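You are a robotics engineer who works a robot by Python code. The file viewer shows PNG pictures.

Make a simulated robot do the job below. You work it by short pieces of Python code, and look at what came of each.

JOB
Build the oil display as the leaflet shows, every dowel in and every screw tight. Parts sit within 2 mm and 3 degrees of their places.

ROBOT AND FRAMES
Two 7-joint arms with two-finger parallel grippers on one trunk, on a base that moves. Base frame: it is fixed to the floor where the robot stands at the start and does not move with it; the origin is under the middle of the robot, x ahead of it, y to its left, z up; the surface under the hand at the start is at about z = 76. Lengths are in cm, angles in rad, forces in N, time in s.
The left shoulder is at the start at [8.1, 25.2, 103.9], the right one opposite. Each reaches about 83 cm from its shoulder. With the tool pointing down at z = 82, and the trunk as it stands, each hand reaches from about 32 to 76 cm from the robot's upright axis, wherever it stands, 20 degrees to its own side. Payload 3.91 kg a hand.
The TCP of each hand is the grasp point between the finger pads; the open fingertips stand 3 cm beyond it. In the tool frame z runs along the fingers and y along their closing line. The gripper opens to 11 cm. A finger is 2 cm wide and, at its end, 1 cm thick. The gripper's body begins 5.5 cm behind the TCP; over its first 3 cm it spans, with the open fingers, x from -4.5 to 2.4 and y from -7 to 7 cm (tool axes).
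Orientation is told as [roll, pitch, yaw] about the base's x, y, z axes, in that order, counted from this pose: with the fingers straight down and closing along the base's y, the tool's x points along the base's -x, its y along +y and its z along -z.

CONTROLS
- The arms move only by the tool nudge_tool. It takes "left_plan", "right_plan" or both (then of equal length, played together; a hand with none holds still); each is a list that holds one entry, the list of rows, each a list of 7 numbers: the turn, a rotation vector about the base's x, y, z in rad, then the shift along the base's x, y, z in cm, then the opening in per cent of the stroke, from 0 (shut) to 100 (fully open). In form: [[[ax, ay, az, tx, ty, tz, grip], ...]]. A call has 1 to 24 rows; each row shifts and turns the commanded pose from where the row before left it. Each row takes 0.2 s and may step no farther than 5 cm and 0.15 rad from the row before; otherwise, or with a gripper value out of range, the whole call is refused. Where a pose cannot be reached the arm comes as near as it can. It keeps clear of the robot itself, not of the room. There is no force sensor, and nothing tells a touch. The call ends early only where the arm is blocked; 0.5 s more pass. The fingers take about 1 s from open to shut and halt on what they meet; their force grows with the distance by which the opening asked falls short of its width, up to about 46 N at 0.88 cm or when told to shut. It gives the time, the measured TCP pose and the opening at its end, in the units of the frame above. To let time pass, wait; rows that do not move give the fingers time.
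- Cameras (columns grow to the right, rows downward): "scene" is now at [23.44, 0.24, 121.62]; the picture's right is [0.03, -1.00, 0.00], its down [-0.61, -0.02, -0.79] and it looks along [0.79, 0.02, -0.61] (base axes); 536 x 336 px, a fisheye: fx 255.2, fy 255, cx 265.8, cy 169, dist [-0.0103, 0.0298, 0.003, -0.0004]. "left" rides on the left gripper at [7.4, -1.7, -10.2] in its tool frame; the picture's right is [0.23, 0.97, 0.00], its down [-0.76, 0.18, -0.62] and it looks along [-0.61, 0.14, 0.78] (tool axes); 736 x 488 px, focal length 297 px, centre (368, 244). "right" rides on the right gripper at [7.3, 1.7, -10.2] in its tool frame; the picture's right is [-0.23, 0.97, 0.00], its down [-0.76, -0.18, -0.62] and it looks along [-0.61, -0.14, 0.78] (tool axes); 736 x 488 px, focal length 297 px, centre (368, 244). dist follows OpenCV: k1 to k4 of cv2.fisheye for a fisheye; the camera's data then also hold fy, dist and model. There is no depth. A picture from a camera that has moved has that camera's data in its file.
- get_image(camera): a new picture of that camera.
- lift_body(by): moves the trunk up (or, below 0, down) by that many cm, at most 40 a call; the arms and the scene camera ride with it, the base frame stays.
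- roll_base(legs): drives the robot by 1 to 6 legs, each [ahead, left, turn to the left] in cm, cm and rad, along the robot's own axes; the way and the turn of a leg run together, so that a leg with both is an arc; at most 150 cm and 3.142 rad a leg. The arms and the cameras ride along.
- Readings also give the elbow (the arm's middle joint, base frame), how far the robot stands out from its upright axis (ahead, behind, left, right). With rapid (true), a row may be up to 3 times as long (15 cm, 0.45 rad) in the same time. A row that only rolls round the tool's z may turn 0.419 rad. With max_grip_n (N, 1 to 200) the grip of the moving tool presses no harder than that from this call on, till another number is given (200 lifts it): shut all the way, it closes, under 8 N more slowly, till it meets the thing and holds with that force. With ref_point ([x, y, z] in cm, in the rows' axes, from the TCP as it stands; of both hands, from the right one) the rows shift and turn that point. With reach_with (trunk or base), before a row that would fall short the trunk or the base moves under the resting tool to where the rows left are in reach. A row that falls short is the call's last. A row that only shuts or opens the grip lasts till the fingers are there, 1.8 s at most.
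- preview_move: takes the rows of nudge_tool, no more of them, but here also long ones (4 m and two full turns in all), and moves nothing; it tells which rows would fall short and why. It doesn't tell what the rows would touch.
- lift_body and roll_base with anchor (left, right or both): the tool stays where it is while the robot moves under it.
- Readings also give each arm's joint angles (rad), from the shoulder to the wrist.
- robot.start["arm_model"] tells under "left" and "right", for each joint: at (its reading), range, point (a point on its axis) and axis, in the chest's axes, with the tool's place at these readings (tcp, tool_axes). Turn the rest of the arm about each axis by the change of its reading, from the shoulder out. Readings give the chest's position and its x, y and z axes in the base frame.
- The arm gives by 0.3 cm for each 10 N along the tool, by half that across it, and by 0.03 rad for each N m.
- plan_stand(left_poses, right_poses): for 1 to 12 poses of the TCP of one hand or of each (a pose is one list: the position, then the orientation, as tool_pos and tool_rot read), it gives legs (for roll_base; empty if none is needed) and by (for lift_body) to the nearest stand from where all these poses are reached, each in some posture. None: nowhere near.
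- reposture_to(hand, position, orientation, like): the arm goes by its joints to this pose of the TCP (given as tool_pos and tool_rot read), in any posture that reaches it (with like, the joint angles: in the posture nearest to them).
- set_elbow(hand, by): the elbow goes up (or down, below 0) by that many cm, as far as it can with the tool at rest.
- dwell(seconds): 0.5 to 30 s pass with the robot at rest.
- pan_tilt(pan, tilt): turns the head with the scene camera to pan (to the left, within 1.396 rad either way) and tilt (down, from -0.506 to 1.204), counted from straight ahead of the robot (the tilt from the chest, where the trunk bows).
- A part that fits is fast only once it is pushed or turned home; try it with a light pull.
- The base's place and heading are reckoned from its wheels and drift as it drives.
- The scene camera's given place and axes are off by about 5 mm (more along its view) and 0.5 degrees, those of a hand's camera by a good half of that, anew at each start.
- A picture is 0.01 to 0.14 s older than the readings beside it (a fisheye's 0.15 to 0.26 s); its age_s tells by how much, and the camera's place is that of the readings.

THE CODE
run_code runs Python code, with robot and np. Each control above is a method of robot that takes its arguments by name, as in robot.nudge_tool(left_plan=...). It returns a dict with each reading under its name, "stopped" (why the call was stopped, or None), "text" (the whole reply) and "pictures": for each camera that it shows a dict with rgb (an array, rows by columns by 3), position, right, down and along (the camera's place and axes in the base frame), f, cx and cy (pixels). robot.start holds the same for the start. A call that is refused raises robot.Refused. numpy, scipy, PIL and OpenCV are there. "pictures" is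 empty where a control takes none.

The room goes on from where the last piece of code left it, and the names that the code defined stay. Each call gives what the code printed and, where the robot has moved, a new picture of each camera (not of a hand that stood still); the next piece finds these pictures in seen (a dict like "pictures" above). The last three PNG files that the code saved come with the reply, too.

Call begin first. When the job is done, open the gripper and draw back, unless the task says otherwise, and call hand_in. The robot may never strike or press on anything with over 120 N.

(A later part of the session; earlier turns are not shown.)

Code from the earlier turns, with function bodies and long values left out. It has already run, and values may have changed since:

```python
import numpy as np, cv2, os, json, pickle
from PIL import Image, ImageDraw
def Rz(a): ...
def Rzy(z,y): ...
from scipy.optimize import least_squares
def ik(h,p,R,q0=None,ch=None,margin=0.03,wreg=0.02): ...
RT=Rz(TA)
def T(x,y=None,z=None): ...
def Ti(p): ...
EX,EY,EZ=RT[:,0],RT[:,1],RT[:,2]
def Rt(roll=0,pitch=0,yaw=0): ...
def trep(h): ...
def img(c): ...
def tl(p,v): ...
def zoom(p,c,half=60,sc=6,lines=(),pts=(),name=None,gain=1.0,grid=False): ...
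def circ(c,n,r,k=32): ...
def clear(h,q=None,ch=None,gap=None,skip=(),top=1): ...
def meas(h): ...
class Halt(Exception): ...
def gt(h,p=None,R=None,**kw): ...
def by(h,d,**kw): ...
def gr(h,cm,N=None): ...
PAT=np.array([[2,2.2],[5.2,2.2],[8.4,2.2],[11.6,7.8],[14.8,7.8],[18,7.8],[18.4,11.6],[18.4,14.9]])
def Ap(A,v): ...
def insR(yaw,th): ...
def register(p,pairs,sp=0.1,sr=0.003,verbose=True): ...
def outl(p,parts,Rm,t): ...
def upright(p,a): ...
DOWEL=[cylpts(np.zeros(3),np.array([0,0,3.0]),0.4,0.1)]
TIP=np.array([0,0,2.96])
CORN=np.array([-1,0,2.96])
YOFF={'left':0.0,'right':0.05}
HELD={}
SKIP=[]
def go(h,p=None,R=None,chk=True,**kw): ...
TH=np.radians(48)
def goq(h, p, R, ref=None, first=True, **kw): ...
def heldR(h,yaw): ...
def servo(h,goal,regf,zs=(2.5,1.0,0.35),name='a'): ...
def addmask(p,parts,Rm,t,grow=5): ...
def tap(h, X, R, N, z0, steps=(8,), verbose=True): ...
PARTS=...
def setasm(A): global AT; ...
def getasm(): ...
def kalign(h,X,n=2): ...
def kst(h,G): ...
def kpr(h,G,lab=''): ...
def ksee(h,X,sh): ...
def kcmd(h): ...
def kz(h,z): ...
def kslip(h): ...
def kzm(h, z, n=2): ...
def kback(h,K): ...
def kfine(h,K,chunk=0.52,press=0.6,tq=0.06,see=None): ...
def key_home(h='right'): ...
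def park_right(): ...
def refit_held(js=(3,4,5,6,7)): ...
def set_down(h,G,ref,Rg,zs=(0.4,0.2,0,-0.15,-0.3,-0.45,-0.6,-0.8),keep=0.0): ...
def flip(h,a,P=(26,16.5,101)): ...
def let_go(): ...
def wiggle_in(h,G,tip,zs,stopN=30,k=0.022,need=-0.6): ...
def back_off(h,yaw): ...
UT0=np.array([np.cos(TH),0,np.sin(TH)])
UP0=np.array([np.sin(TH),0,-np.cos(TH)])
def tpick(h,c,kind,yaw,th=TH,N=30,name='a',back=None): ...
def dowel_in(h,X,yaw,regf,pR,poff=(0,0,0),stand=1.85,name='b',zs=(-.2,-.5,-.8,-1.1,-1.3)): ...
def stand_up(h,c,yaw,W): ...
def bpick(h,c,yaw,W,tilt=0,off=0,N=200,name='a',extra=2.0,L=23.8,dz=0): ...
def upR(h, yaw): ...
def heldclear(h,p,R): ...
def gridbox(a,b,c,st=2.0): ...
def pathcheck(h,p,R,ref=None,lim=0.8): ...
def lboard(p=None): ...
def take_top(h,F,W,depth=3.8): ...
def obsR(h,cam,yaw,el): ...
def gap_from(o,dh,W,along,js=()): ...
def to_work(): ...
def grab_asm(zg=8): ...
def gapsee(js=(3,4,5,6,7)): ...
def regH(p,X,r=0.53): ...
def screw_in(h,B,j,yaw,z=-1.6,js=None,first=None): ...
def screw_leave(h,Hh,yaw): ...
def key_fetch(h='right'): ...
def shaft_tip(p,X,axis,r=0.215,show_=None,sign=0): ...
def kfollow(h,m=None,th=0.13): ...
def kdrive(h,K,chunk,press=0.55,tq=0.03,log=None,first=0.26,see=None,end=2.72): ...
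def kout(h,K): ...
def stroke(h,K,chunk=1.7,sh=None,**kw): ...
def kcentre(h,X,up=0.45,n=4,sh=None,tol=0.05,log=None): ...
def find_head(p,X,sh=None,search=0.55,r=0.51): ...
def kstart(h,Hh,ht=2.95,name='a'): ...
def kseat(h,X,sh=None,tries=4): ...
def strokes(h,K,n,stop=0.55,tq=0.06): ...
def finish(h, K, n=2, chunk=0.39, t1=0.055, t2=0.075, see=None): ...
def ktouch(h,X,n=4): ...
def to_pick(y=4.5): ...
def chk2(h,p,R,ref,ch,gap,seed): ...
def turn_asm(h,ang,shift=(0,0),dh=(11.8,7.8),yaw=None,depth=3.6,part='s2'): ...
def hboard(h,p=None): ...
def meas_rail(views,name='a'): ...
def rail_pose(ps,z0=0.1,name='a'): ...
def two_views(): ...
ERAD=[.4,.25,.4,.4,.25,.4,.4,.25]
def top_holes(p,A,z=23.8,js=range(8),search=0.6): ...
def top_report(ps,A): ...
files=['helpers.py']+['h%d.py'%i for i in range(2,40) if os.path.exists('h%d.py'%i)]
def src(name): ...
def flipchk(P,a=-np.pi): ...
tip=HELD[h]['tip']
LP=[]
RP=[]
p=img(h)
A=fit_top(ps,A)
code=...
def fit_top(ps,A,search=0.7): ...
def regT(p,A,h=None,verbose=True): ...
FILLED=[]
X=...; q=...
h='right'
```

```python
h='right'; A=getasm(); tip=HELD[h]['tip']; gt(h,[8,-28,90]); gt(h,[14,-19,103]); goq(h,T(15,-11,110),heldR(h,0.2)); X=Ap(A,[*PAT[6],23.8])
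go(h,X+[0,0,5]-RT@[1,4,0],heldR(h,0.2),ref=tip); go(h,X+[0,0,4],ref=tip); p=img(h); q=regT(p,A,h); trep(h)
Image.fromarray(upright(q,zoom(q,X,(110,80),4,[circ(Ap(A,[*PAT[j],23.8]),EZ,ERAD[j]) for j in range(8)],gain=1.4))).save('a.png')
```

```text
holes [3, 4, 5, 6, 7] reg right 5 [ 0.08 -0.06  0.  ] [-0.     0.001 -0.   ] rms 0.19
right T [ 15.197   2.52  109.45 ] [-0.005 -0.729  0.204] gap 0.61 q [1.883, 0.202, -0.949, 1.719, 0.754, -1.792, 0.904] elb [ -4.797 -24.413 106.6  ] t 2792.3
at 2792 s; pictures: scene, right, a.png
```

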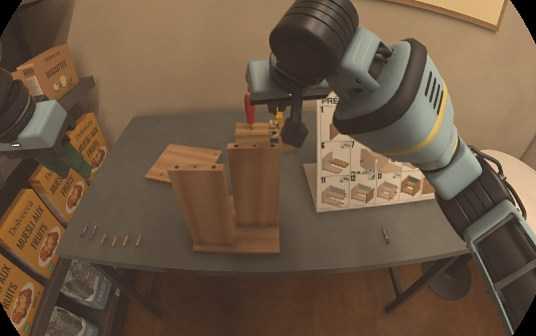

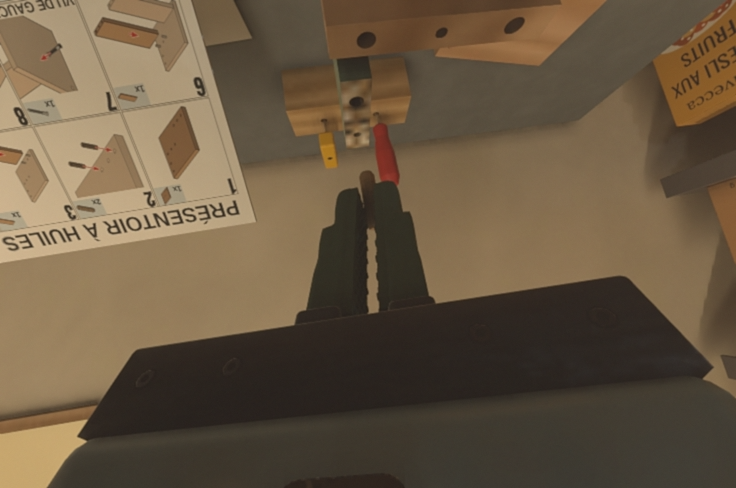

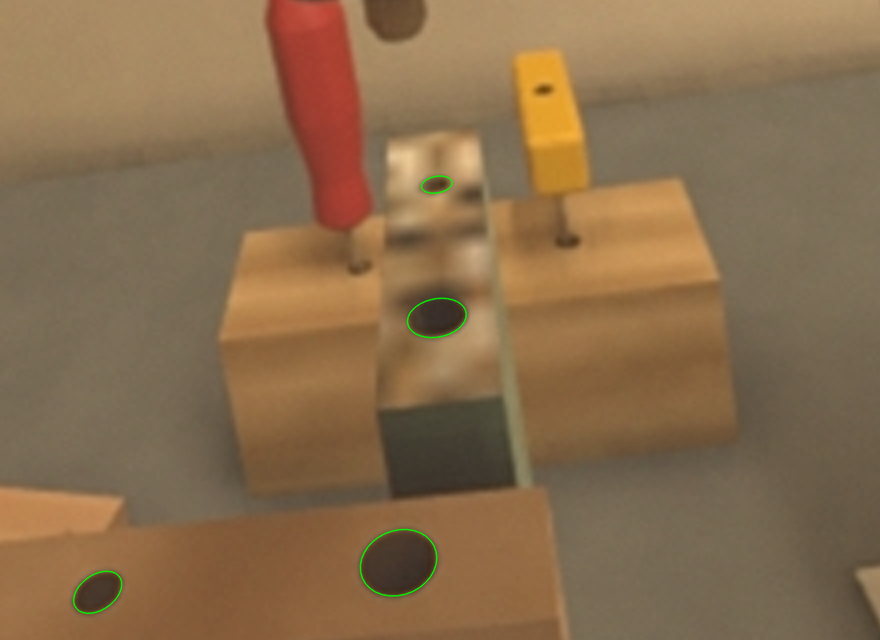

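```python
h='right'; SKIP[:]=list(PARTS); G=servo(h,X,lambda p:regT(p,A,h),name='b'); o=wiggle_in(h,G,tip,[-.2,-.5,-.8,-1.1,-1.3],24,need=-0.5); p=img(h)
Image.fromarray(upright(p,zoom(p,X+[0,0,1],(60,50),6,gain=1.5))).save('a.png')
```

```text
holes [3, 4, 5, 6, 7] reg right 5 [-0.   -0.01 -0.03] [ 0.     0.    -0.001] rms 0.2
 move [-0.    0.17 -1.53]
 holes [3, 4, 5, 6] reg right 4 [-0.01  0.04  0.01] [0.001 0.001 0.001] rms 0.12
 move [ 0.   -0.12 -0.69]
 holes [3, 4, 5] reg right 3 [0.07 0.   0.02] [-0.  0.  0.] rms 0.04
 rest [ 0.07  -0.009  0.391]
  cmd -0.20 at -0.16  1 N [ 0.05 -0.01];  cmd -0.50 at -0.34  7 N [ 0.04 -0.  ];  cmd -0.80 at -0.43  16 N [ 0.1  -0.03];  cmd -1.10 at -0.56  24 N [0.12 0.03];
at 2797 s; pictures: scene, right, b.png, a.png
```

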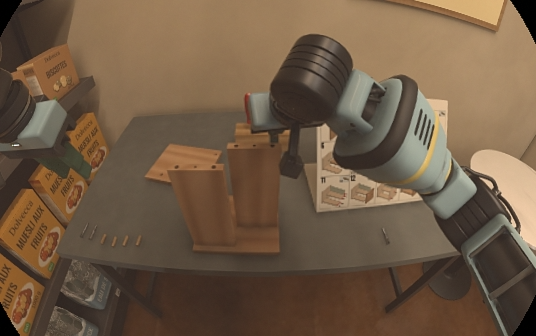

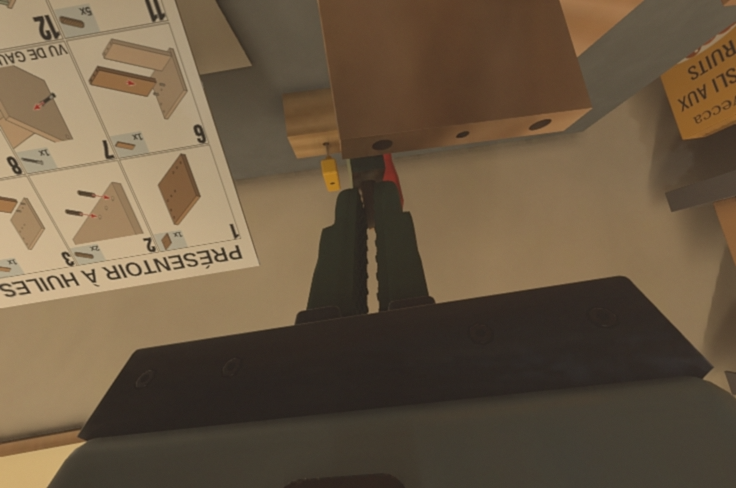

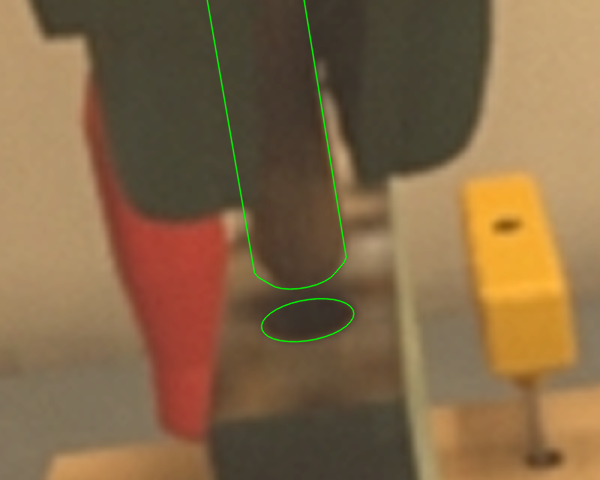

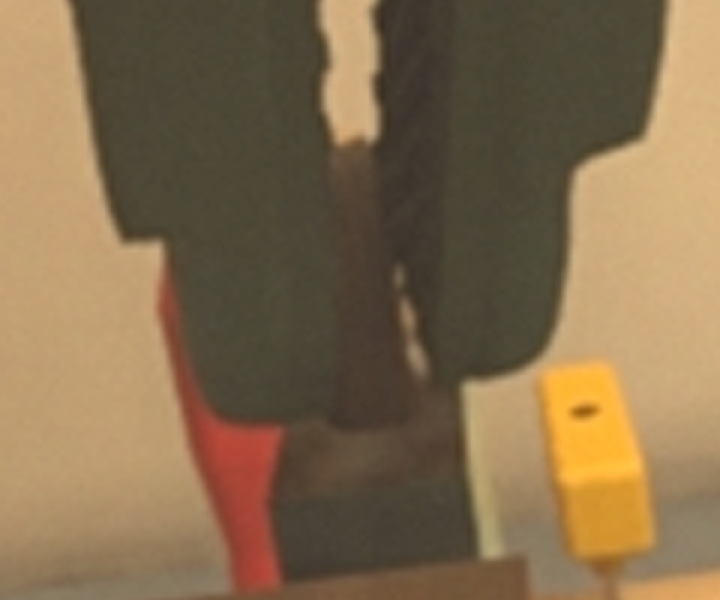

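```python
h='right'; back_off(h,0.2); HELD.pop(h); p=regT(img(h),A); z0=3.0+o[-1][1]
Image.fromarray(upright(p,zoom(p,X+[0,0,1],(60,50),6,outl(p,DOWEL,A[1],X+[0,0,o[-1][1]]),gain=1.5))).save('a.png')
gr(h,0,N=200); by(h,[0,0,2.5]); print(tap.__code__.co_filename); src('probe')
for fn in files:
    s=open(fn).read()
    if 'def tap' in s or 'def standing_dowel' in s: print(fn)
q,e=ik(h,X+[0,0,1.2+2.96],Rt(0,0,0.2)); print(q.round(2),e)
```

```text
holes [3, 4, 5] reg right 3 [0.02 0.05 0.03] [-0.001  0.     0.001] rms 0.06
code101
# no probe
[ 2.09 -0.06 -1.04  0.84  1.21 -1.97  0.61] 0.0004817194398119908
at 2801 s; pictures: scene, right, a.png
```

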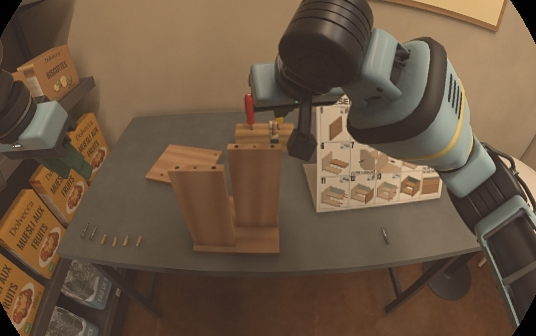

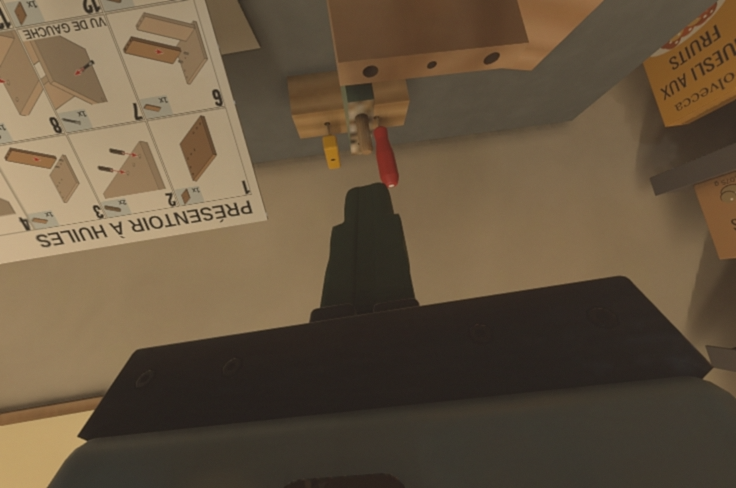

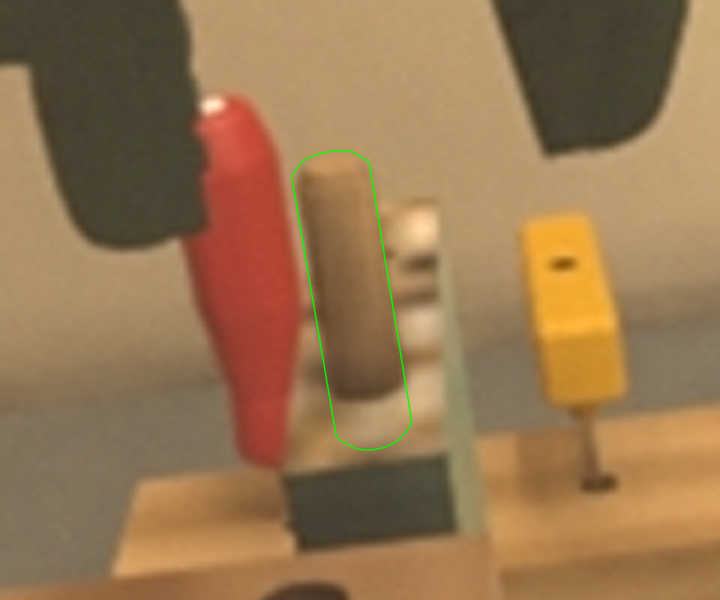

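```python
code=r'''
def seat(h,G,z0,R,stand=1.2,off=(0.25,0,0),maxN=78):
    ref=TIP+[0,YOFF[h],0]+np.array(off); gr(h,0,N=200)
    go(h,G+[0,0,z0+2],R,ref=ref); go(h,G+[0,0,z0+0.3],ref=ref); m=meas(h); e=m[0]+m[1]@ref-G-[0,0,z0+0.3]; G=G-e*[1,1,0]
    z=z0-0.5; log=[]; last=None
    while True:
        go(h,G+[0,0,z],ref=ref,free=False,chk=False); m=meas(h); X=m[0]+m[1]@ref-G; N=(X[2]-z)/0.03; log.append('%.2f@%dN%s'%(X[2],N,(X@RT)[:2].round(2)))
        if N>maxN-6 or X[2]<stand-0.4: break
        z=max(z-0.55,X[2]-maxN*0.03-0.1)
    print(' '.join(log)); go(h,G+[0,0,z0+1],ref=ref,free=False,chk=False,step=1.5); return X[2]
'''
open('h33.py','a').write(code); exec(code)
h='right'; seat(h,X,z0,Rt(0,-0.1,0.2)); FILLED.append(6); by(h,[0,0,1.5])
go(h,X+[-1,0,7],Rt(0,-0.7,0.2)); p=regT(img(h),A)
Image.fromarray(upright(p,zoom(p,X+[0,0,1],(60,50),6,outl(p,DOWEL,A[1],X+[0,0,-1.8]),gain=1.5))).save('a.png')
```

```text
2.48@17N[-0.   -0.08] 2.20@27N[ 0.08 -0.09] 2.00@38N[ 0.02 -0.01] 1.74@48N[ 0.03 -0.09] 1.49@58N[ 0.01 -0.07] 1.22@67N[ 0.02 -0.14] 1.09@76N[ 0.05 -0.03]
 holes [3, 4, 5, 7] reg right 4 [-0.    0.01  0.09] [-0.001  0.001 -0.   ] rms 0.13
at 2810 s; pictures: scene, right, a.png
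```

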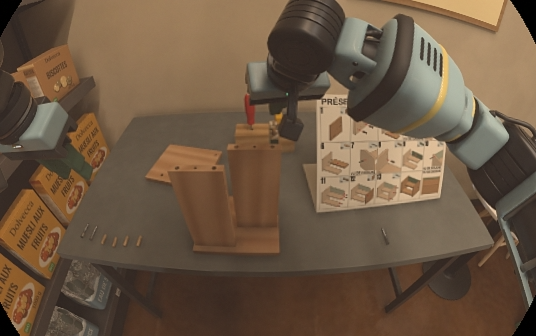

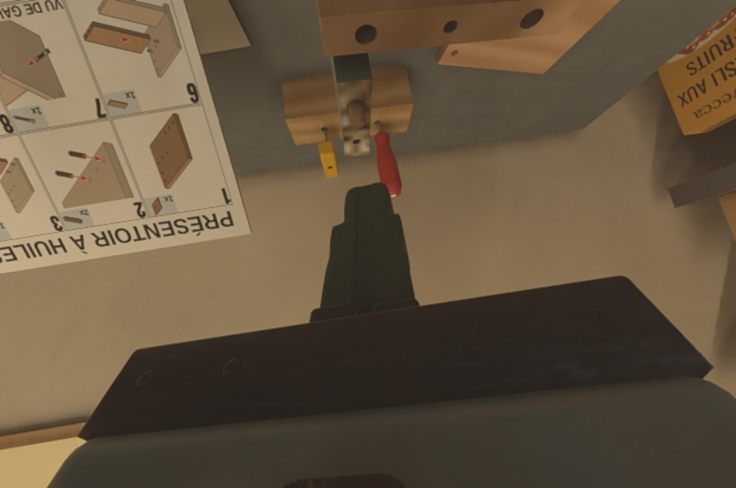

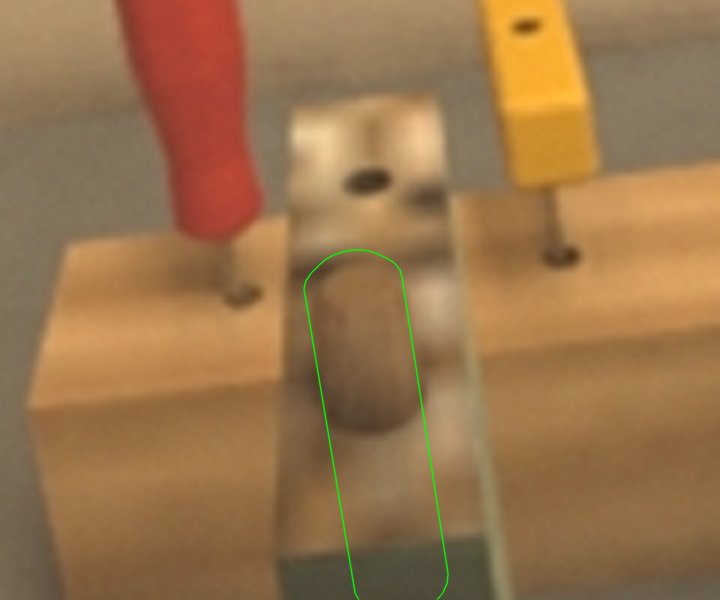

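```python
SKIP[:]=[]; gt('right',[14,-8,111]); gt('right',[8,-22,108],Rt(0,-0.35,0))
h='left'; gt(h,[6,38,100],Rt(0,-0.35,0)); tpick(h,LP[0][1],'d',0.0); trep(h)
```

```text
{'c': array([ 8.541, 36.798, 76.4  ]), 'yaw': np.float64(3.131), 'L': np.float64(2.901), 'r': np.float64(0.423), 'rms': np.float64(0.114)}
gap 0.61 0.61
in hand [ 0.793 -0.003  4.414] [ 0.   -0.    0.1  -0.    0.   -0.   -0.44] [22]
left T [ 6.088 36.873 82.75 ] [0.005 0.835 3.132] gap 0.61 q [1.829, 1.258, -1.873, 2.257, 0.244, -0.984, -1.606] elb [-23.112  61.234 107.25 ] t 2825.3
at 2825 s; pictures: scene, right, left, a.png
```

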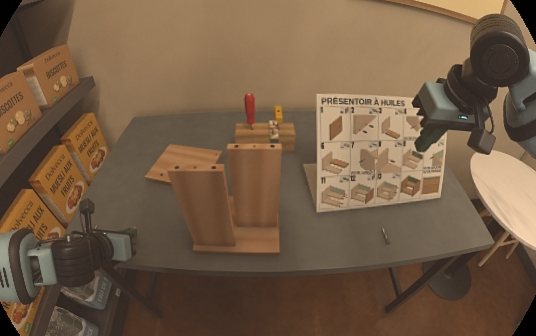

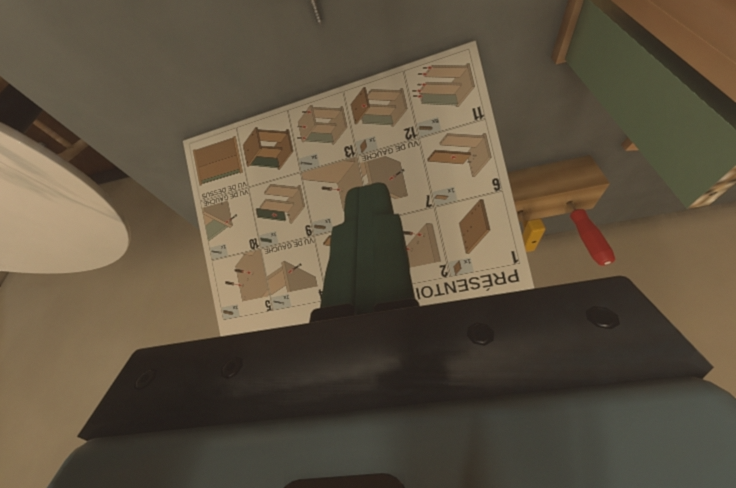

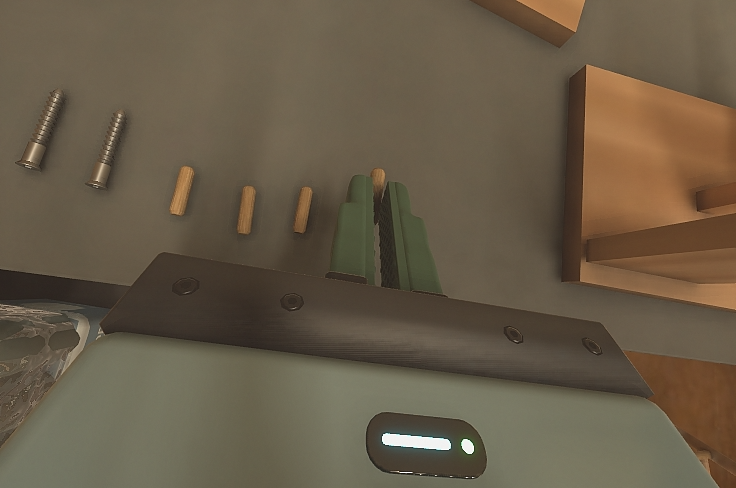

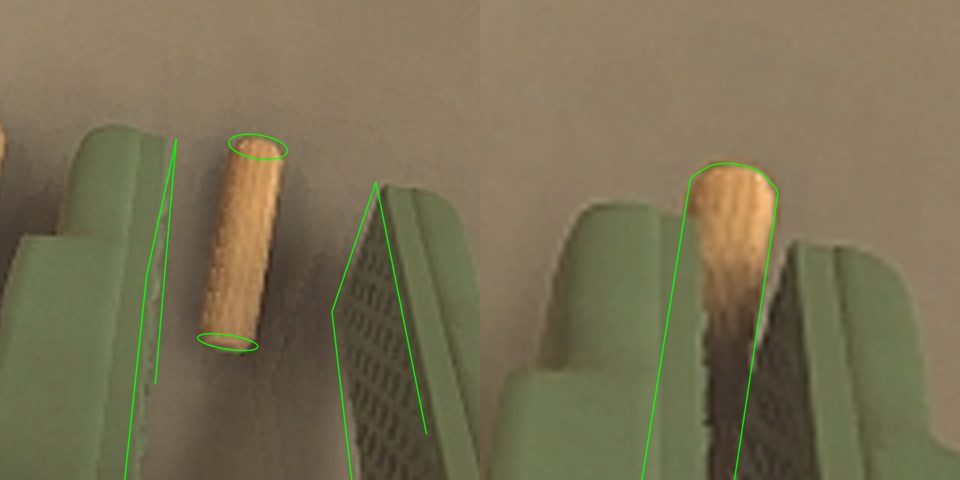

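```python
code=r'''
def ldowel_start(j,yaw=-0.2):
    h='left'; A=getasm(); tip=HELD[h]['tip']; X=Ap(A,[*PAT[j],23.8]); SKIP[:]=[]
    gt(h,[10,38,90]); gt(h,[16,35,104]); goq(h,T(16,28,111),heldR(h,yaw)); go(h,X+[0,0,5.5]+RT@[0,3,0],heldR(h,yaw),ref=tip); go(h,X+[0,0,4],ref=tip)
    SKIP[:]=list(PARTS); G=servo(h,X,lambda p:regT(p,A,h),name='b'); o=wiggle_in(h,G,tip,[-.2,-.5,-.8,-1.1,-1.3],24,need=-0.45)
    if o[-1][1]>-0.45: raise Halt()
    back_off(h,yaw); HELD.pop(h); FILLED.append(j); p=regT(img(h),A)
    Image.fromarray(upright(p,zoom(p,X+[0,0,1],(60,50),6,outl(p,DOWEL,A[1],X+[0,0,o[-1][1]]),gain=1.5))).save('a.png')
    return X,G,3.0+o[-1][1]
def ldowel_seat(X,G,z0,yaw=-0.2):
    h='left'; A=getasm(); gr(h,0,N=200); by(h,[0,0,2.5]); seat(h,X,z0,Rt(0,-0.1,yaw)); by(h,[0,0,1.5])
    go(h,X+[-1,0,7],Rt(0,-0.7,yaw)); p=regT(img(h),A)
    Image.fromarray(upright(p,zoom(p,X+[0,0,1],(60,50),6,outl(p,DOWEL,A[1],X+[0,0,-1.8]),gain=1.5))).save('c.png'); SKIP[:]=[]
'''
open('h33.py','a').write(code); exec(code)
X,G,z0=ldowel_start(5); print(((G-X)@RT).round(2),z0); trep('left')
```

```text
holes [2, 3, 4] reg left 3 [-0.03  0.02 -0.05] [-0.001 -0.     0.001] rms 0.03
 move [-0.1  -0.05 -1.64]
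 holes [2, 3, 4] reg left 3 [-0.01  0.    0.02] [-0. -0.  0.] rms 0.02
 move [ 0.   -0.07 -0.63]
 holes [2, 3, 4] reg left 3 [0.01 0.1  0.01] [-0. -0.  0.] rms 0.01
 rest [ 0.02  -0.067  0.265]
  cmd -0.20 at -0.23  -1 N [0.01 0.06];  cmd -0.50 at -0.27  10 N [0.13 0.05];  cmd -0.80 at -0.50  13 N [ 0.06 -0.  ];  cmd -1.10 at -0.65  20 N [0.14 0.04];  cmd -1.30 at -0.64  30 N [ 0.14 -0.07];
 holes [1, 2, 3, 4] reg left 4 [ 0.08 -0.02  0.05] [-0.002 -0.     0.004] rms 0.08
[-0.11 -0.04 -0.01] 2.3605354381204506
left T [  8.733   4.419 107.45 ] [ 0.003 -0.735 -0.203] gap 2.53 q [2.126, 0.295, -1.316, 1.927, 0.981, -1.684, 1.342] elb [ -3.573  36.553 113.65 ] t 2841.0
at 2841 s; pictures: scene, left, b.png, a.png
```

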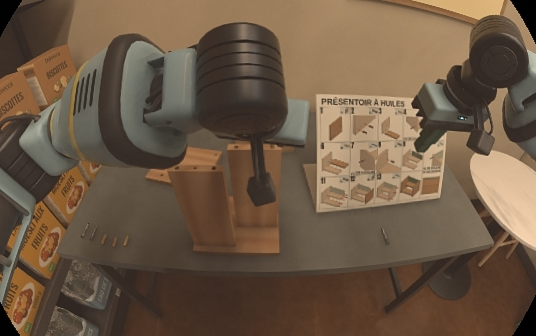

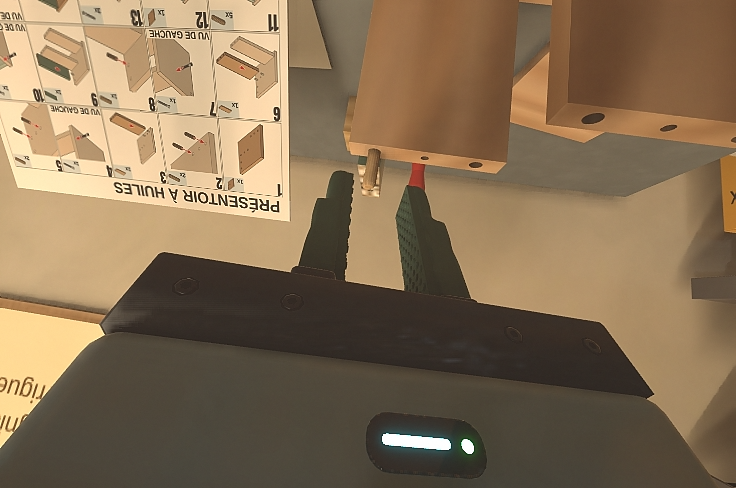

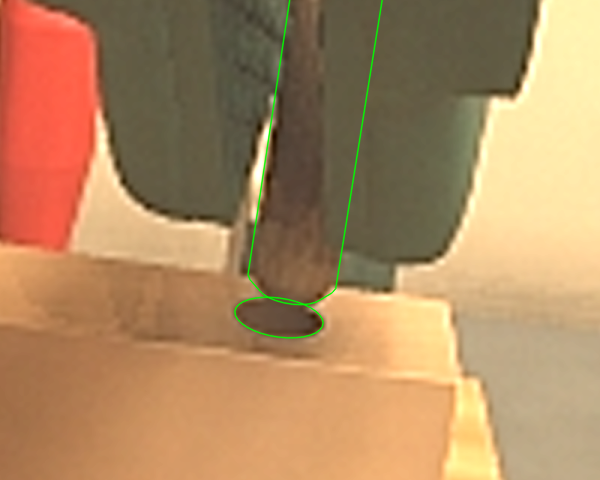

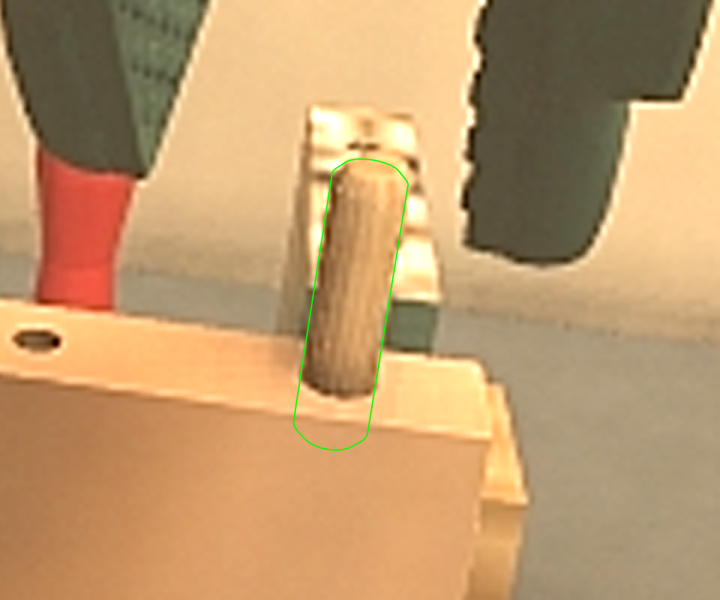

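```python
ldowel_seat(X,G,z0)
def lfetch(i):
    h='left'; gt(h,[12,22,111],Rt(0,-0.6,-0.1)); gt(h,[12,36,108],Rt(0,-0.35,0)); gt(h,[8,40,100]); tpick(h,LP[i][1],LP[i][0],0.0)
lfetch(1)
```

```text
2.16@9N[0.17 0.08] 2.10@26N[-0.07  0.01] 1.88@37N[-0.14  0.07] 1.74@50N[-0.02  0.01] 1.38@57N[-0.06  0.01] 1.22@70N[-0.14 -0.04] 1.01@74N[-0.15 -0.06]
 holes [3, 4] reg left 2 [-0.04  0.01  0.05] [-0.001  0.     0.001] rms 0.08
{'c': array([ 8.106, 40.685, 76.4  ]), 'yaw': np.float64(3.144), 'L': np.float64(2.972), 'r': np.float64(0.424), 'rms': np.float64(0.118)}
gap 0.61 0.61
in hand [0.794 0.007 4.414] [ 0.    0.01  0.1  -0.    0.   -0.   -0.07] [22]
at 2868 s; pictures: scene, left, c.png, a.png
```

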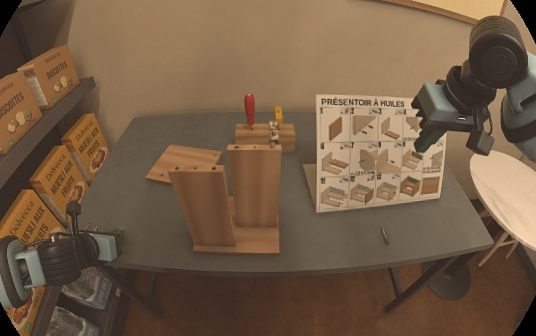

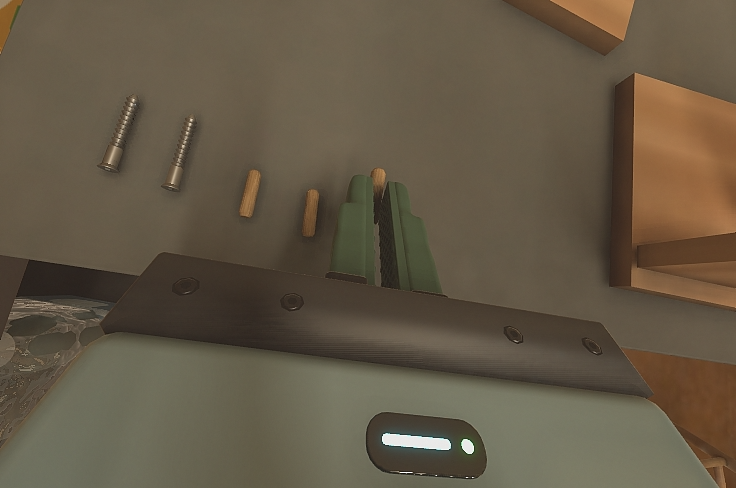

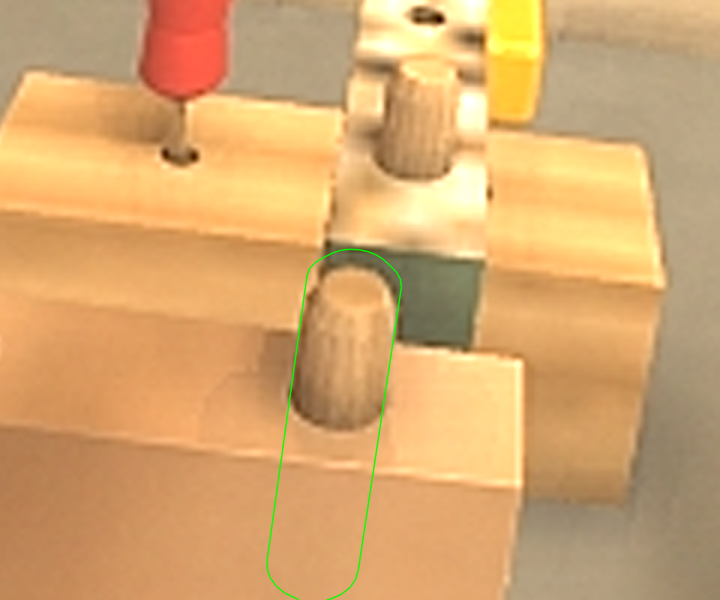

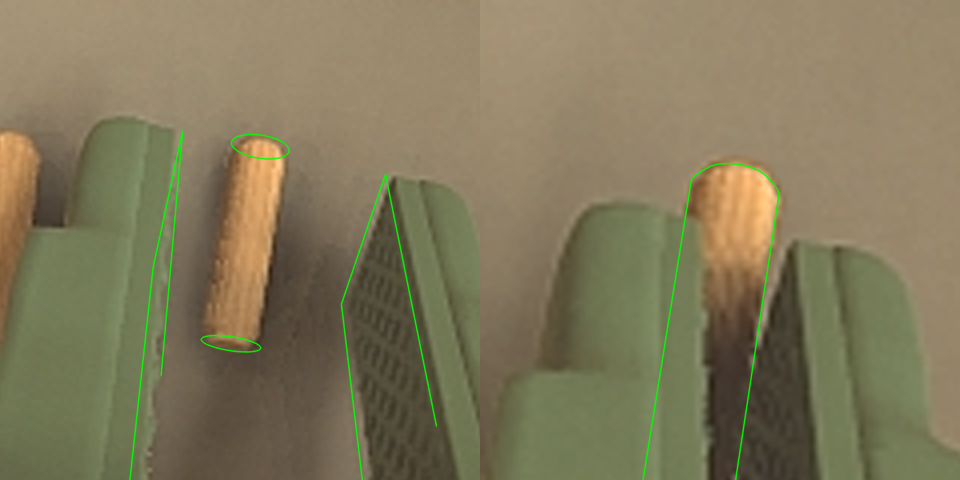

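```python
code=r'''
def seat(h,G,z0,R,stand=1.1,off=(0.25,0,0),maxN=80):
    ref=TIP+[0,YOFF[h],0]+np.array(off); gr(h,0,N=200)
    go(h,G+[0,0,z0+2],R,ref=ref); go(h,G+[0,0,z0+0.3],ref=ref); m=meas(h); e=m[0]+m[1]@ref-G-[0,0,z0+0.3]; G=G-e*[1,1,0]*0.5
    z=z0-0.5; log=[]
    while True:
        go(h,G+[0,0,z],ref=ref,free=False,chk=False); m=meas(h); X=m[0]+m[1]@ref-G; N=(X[2]-z)/0.03; log.append('%.2f@%dN'%(X[2],N))
        if N>maxN-4 or X[2]<stand: break
        z=max(z-(0.55 if X[2]>1.55 else 0.2),X[2]-maxN*0.03-0.1)
    print(' '.join(log),(X@RT)[:2].round(2)); go(h,G+[0,0,z0+1],ref=ref,free=False,chk=False,step=1.5); return X[2]
'''
open('h33.py','a').write(code); exec(code)
X,G,z0=ldowel_start(3); print(((G-X)@RT).round(2),z0)
```

```text
holes [0, 1, 2, 3, 4] reg left 5 [ 0.06 -0.07 -0.01] [-0.001 -0.001  0.006] rms 0.06
 move [-0.16 -0.13 -1.41]
 holes [0, 1, 2, 3, 4] reg left 5 [ 0.01 -0.06  0.03] [ 0.001 -0.001  0.005] rms 0.08
 move [ 0.01  0.01 -0.64]
 holes [0, 1, 2, 4] reg left 4 [ 0.01 -0.01 -0.03] [ 0.    -0.     0.005] rms 0.07
 rest [-0.002 -0.053  0.4  ]
  cmd -0.20 at -0.17  1 N [0.1  0.03];  cmd -0.50 at -0.27  10 N [0.14 0.05];  cmd -0.80 at -0.62  8 N [ 0.18 -0.01];  cmd -1.10 at -0.86  10 N [0.09 0.08];  cmd -1.30 at -0.86  19 N [0.14 0.1 ];
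 holes [0, 1, 2, 4] reg left 4 [ 0.09 -0.05  0.01] [-0.    -0.     0.006] rms 0.08
[-0.13 -0.08  0.  ] 2.1353973719275245
at 2884 s; pictures: scene, left, b.png, a.png
```

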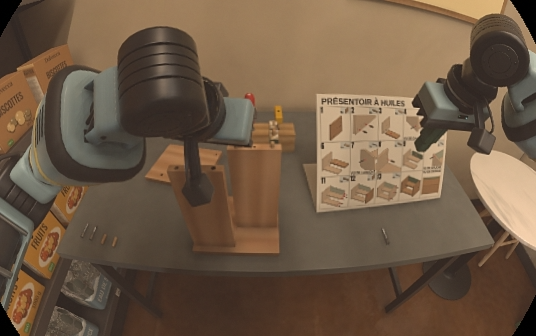

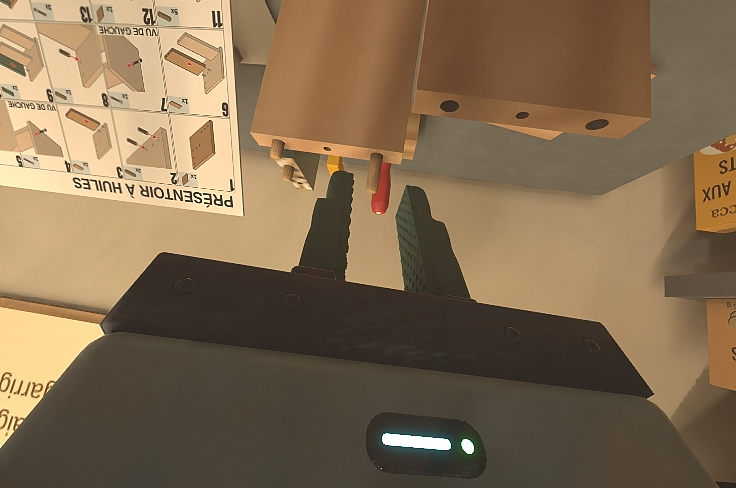

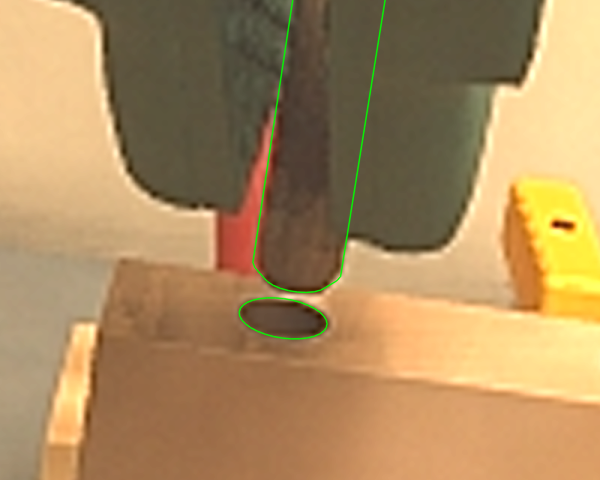

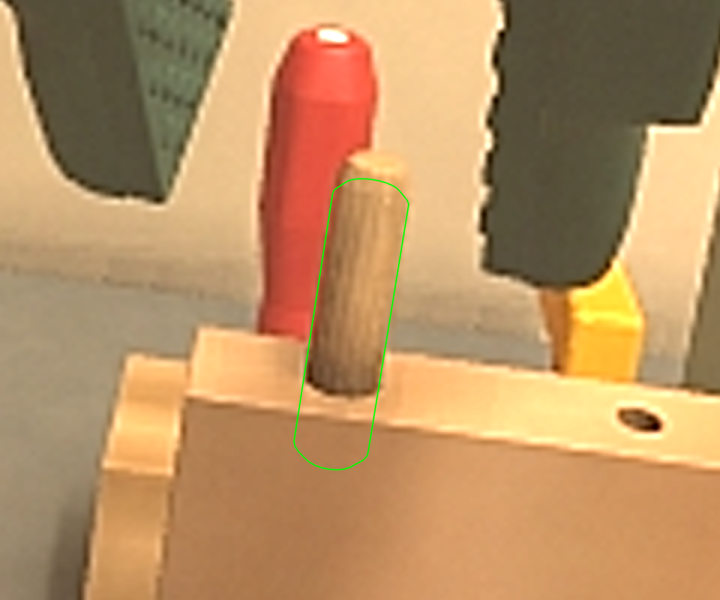

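```python
ldowel_seat(X+(G-X)*0.5*np.array([1,1,0]),G,2.4)
h='left'; gt(h,[6,14,113],Rt(0,-0.35,0)); A=fit_top([img(h)],getasm()); setasm(A)
lfetch(2)
```

```text
2.42@17N 2.23@29N 1.95@38N 1.67@47N 1.54@61N 1.40@63N 1.32@67N 1.21@70N 1.17@75N 1.06@78N [-0.19 -0.03]
 holes [1, 4] reg left 2 [ 0.1   0.   -0.07] [-0.003 -0.     0.003] rms 0.06
top [ 6.18 21.54 77.6 ] yaw -1.5847 [0, 1, 2, 4, 7] max res 0.028
{'c': array([ 7.444, 43.949, 76.4  ]), 'yaw': np.float64(-3.065), 'L': np.float64(2.943), 'r': np.float64(0.421), 'rms': np.float64(0.121)}
gap 0.64 0.64
in hand [0.848 0.058 4.474] [-0.    0.06  0.02 -0.   -0.   -0.    0.01] [24]
at 2911 s; pictures: scene, left, c.png, a.png
```

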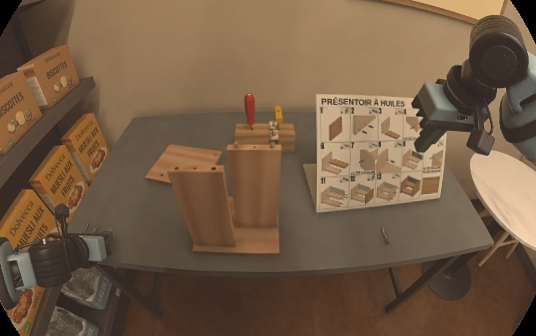

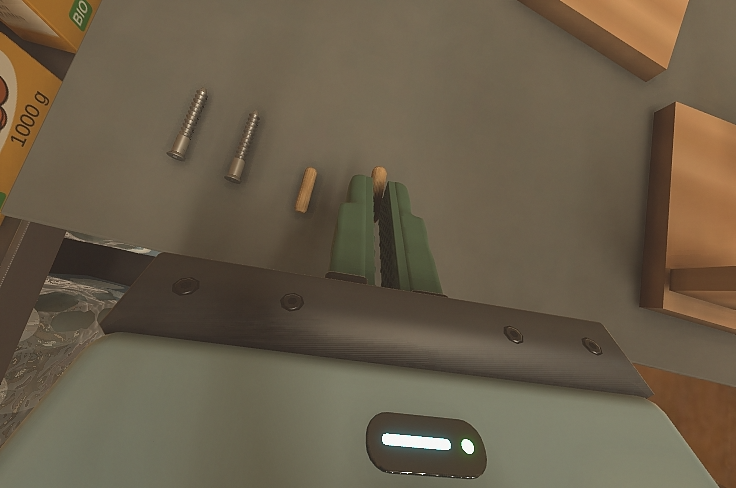

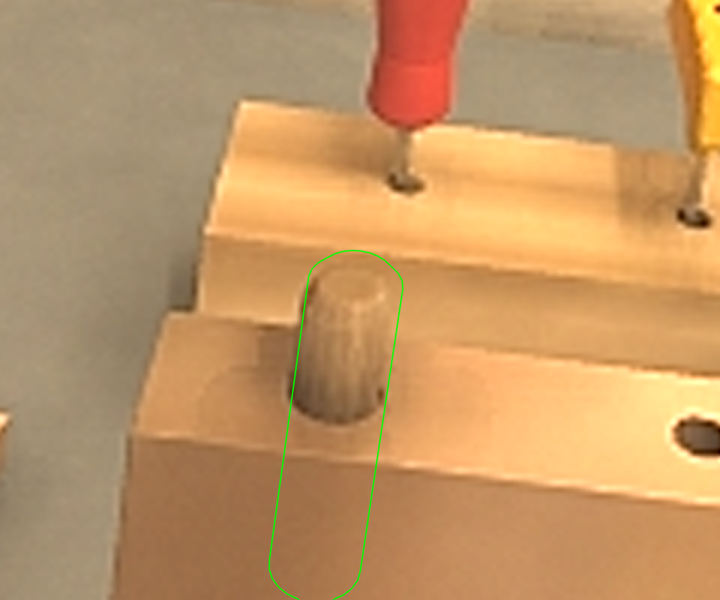

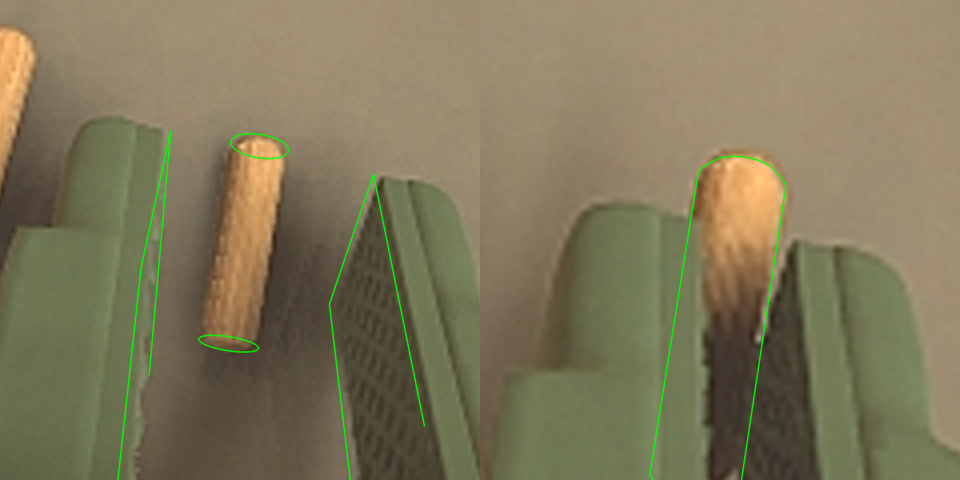

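```python
X,G,z0=ldowel_start(2); print(((G-X)@RT).round(2),z0)
```

```text
holes [0, 1, 2, 4] reg left 4 [ 0.07 -0.14 -0.13] [0.001 0.    0.001] rms 0.05
 move [-0.09  0.03 -1.52]
 holes [0, 1, 2, 4] reg left 4 [ 0.1  -0.11  0.01] [ 0.    -0.     0.001] rms 0.08
 move [-0.04  0.02 -0.65]
 holes [0, 1, 4] reg left 3 [ 0.13 -0.13  0.06] [-0.001 -0.     0.001] rms 0.06
 rest [ 0.059 -0.005  0.319]
  cmd -0.20 at -0.15  2 N [0.1  0.11];  cmd -0.50 at -0.38  5 N [0.09 0.11];  cmd -0.80 at -0.49  14 N [0.09 0.05];  cmd -1.10 at -0.68  19 N [0.14 0.01];  cmd -1.30 at -0.83  21 N [0.13 0.09];
 holes [0, 1, 4] reg left 3 [ 0.15 -0.03 -0.02] [ 0.001 -0.    -0.001] rms 0.03
[-0.18  0.08  0.01] 2.1690221795637683
at 2928 s; pictures: scene, left, b.png, a.png
```

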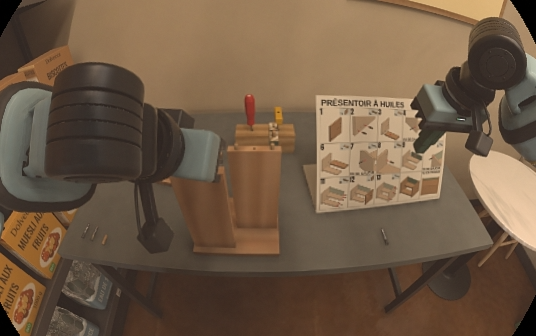

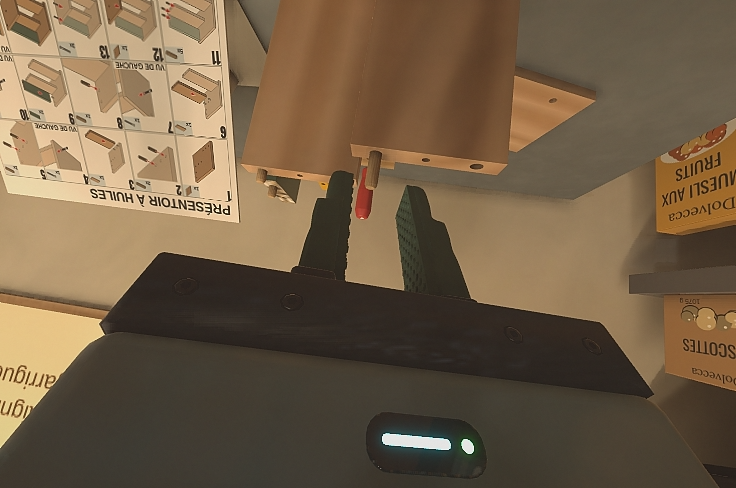

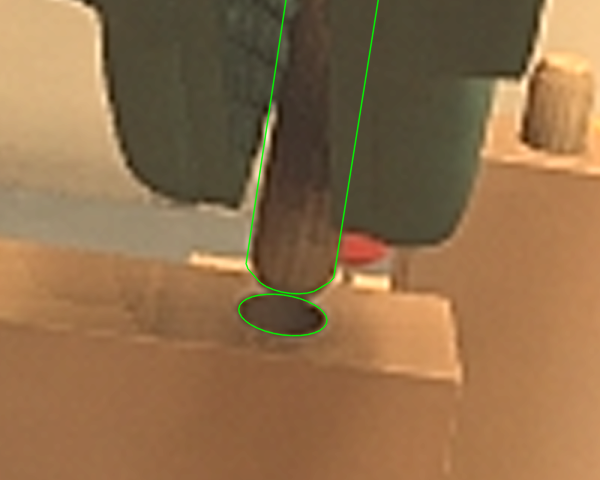

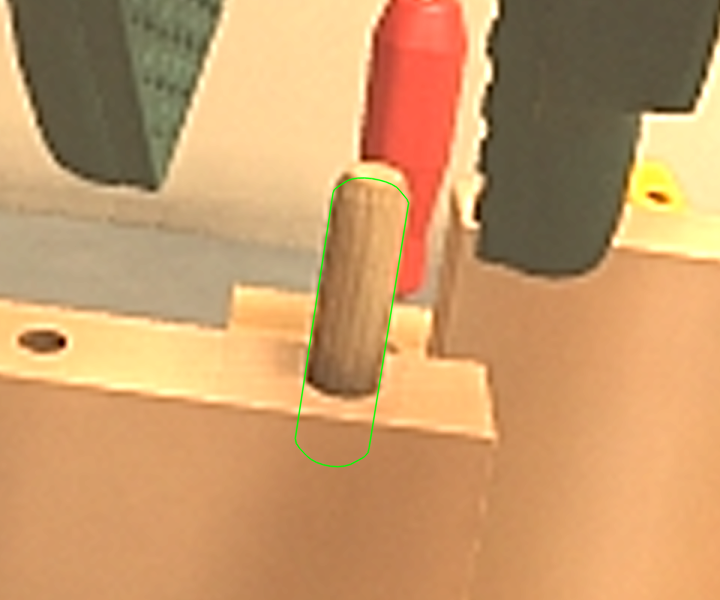

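```python
ldowel_seat(X+(G-X)*0.3*np.array([1,1,0]),G,2.35)
h='left'; gt(h,[6,14,113],Rt(0,-0.35,0)); A=fit_top([img(h)],getasm()); setasm(A)
lfetch(3)
```

```text
2.33@15N 2.16@28N 1.85@36N 1.57@45N 1.40@58N 1.33@62N 1.21@65N 1.17@70N 1.04@73N [-0.1  -0.05]
 holes [0, 1, 4] reg left 3 [ 0.12 -0.04  0.04] [ 0.001 -0.    -0.002] rms 0.05
top [ 6.02 21.55 77.6 ] yaw -1.5817 [0, 1, 4, 7] max res 0.049
{'c': array([ 7.9  , 47.895, 76.4  ]), 'yaw': np.float64(3.147), 'L': np.float64(2.941), 'r': np.float64(0.427), 'rms': np.float64(0.116)}
gap 0.65 0.65
in hand [0.853 0.02  4.48 ] [ 0.    0.02  0.01 -0.   -0.    0.   -0.06] [24]
at 2955 s; pictures: scene, left, c.png, a.png
```

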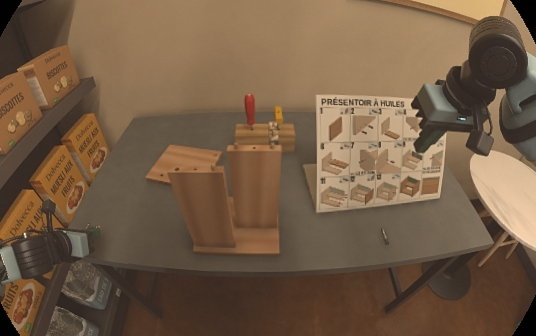

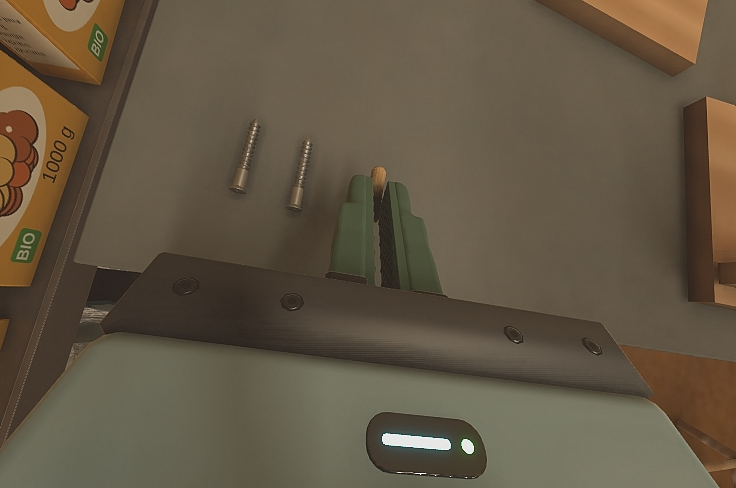

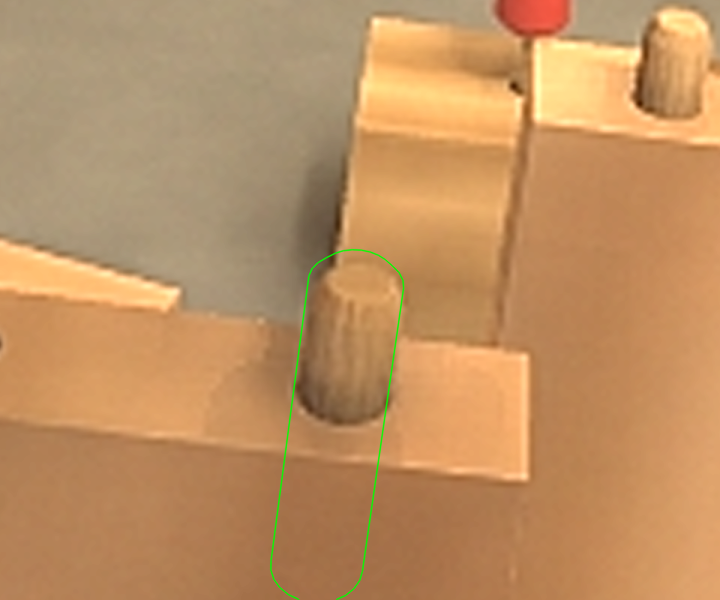

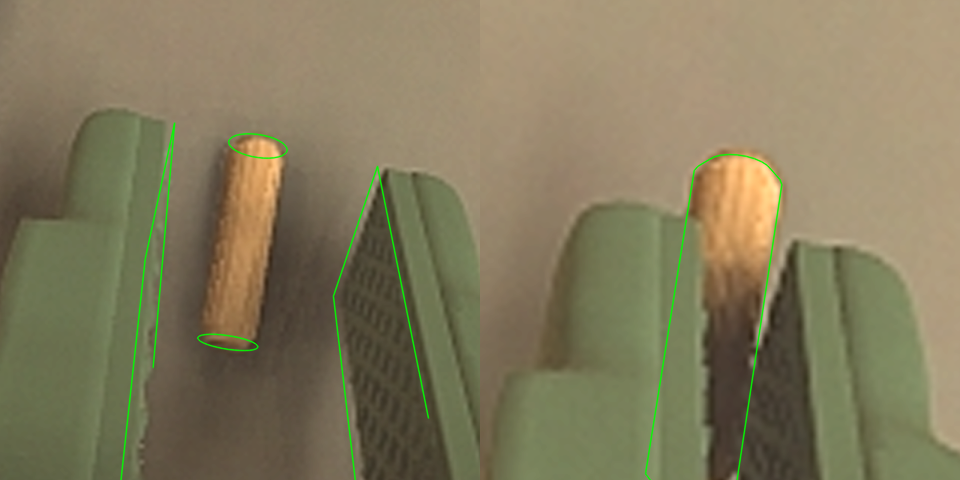

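```python
X,G,z0=ldowel_start(0); print(((G-X)@RT).round(2),z0)
```

```text
holes [0, 1] reg left 2 [ 0.02 -0.02 -0.05] [ 0.  0. -0.] rms 0.01
 move [-0.02 -0.07 -1.56]
 holes [0, 1] reg left 2 [ 0.   -0.06 -0.  ] [-0.  0. -0.] rms 0.01
 move [-0.01 -0.01 -0.58]
 holes [1] reg left 1 [-0.02  0.02 -0.04] [0. 0. 0.] rms 0.0
 rest [0.131 0.007 0.396]
  cmd -0.20 at -0.19  0 N [0.16 0.  ];  cmd -0.50 at -0.35  6 N [ 0.15 -0.04];  cmd -0.80 at -0.60  9 N [0.03 0.08];  cmd -1.10 at -0.73  16 N [-0.04  0.06];  cmd -1.30 at -0.96  15 N [-0.03  0.08];
 holes [1] reg left 1 [-0.01  0.02 -0.03] [0. 0. 0.] rms 0.0
[-0.15 -0.04  0.  ] 2.043836367447767
at 2971 s; pictures: scene, left, b.png, a.png
```

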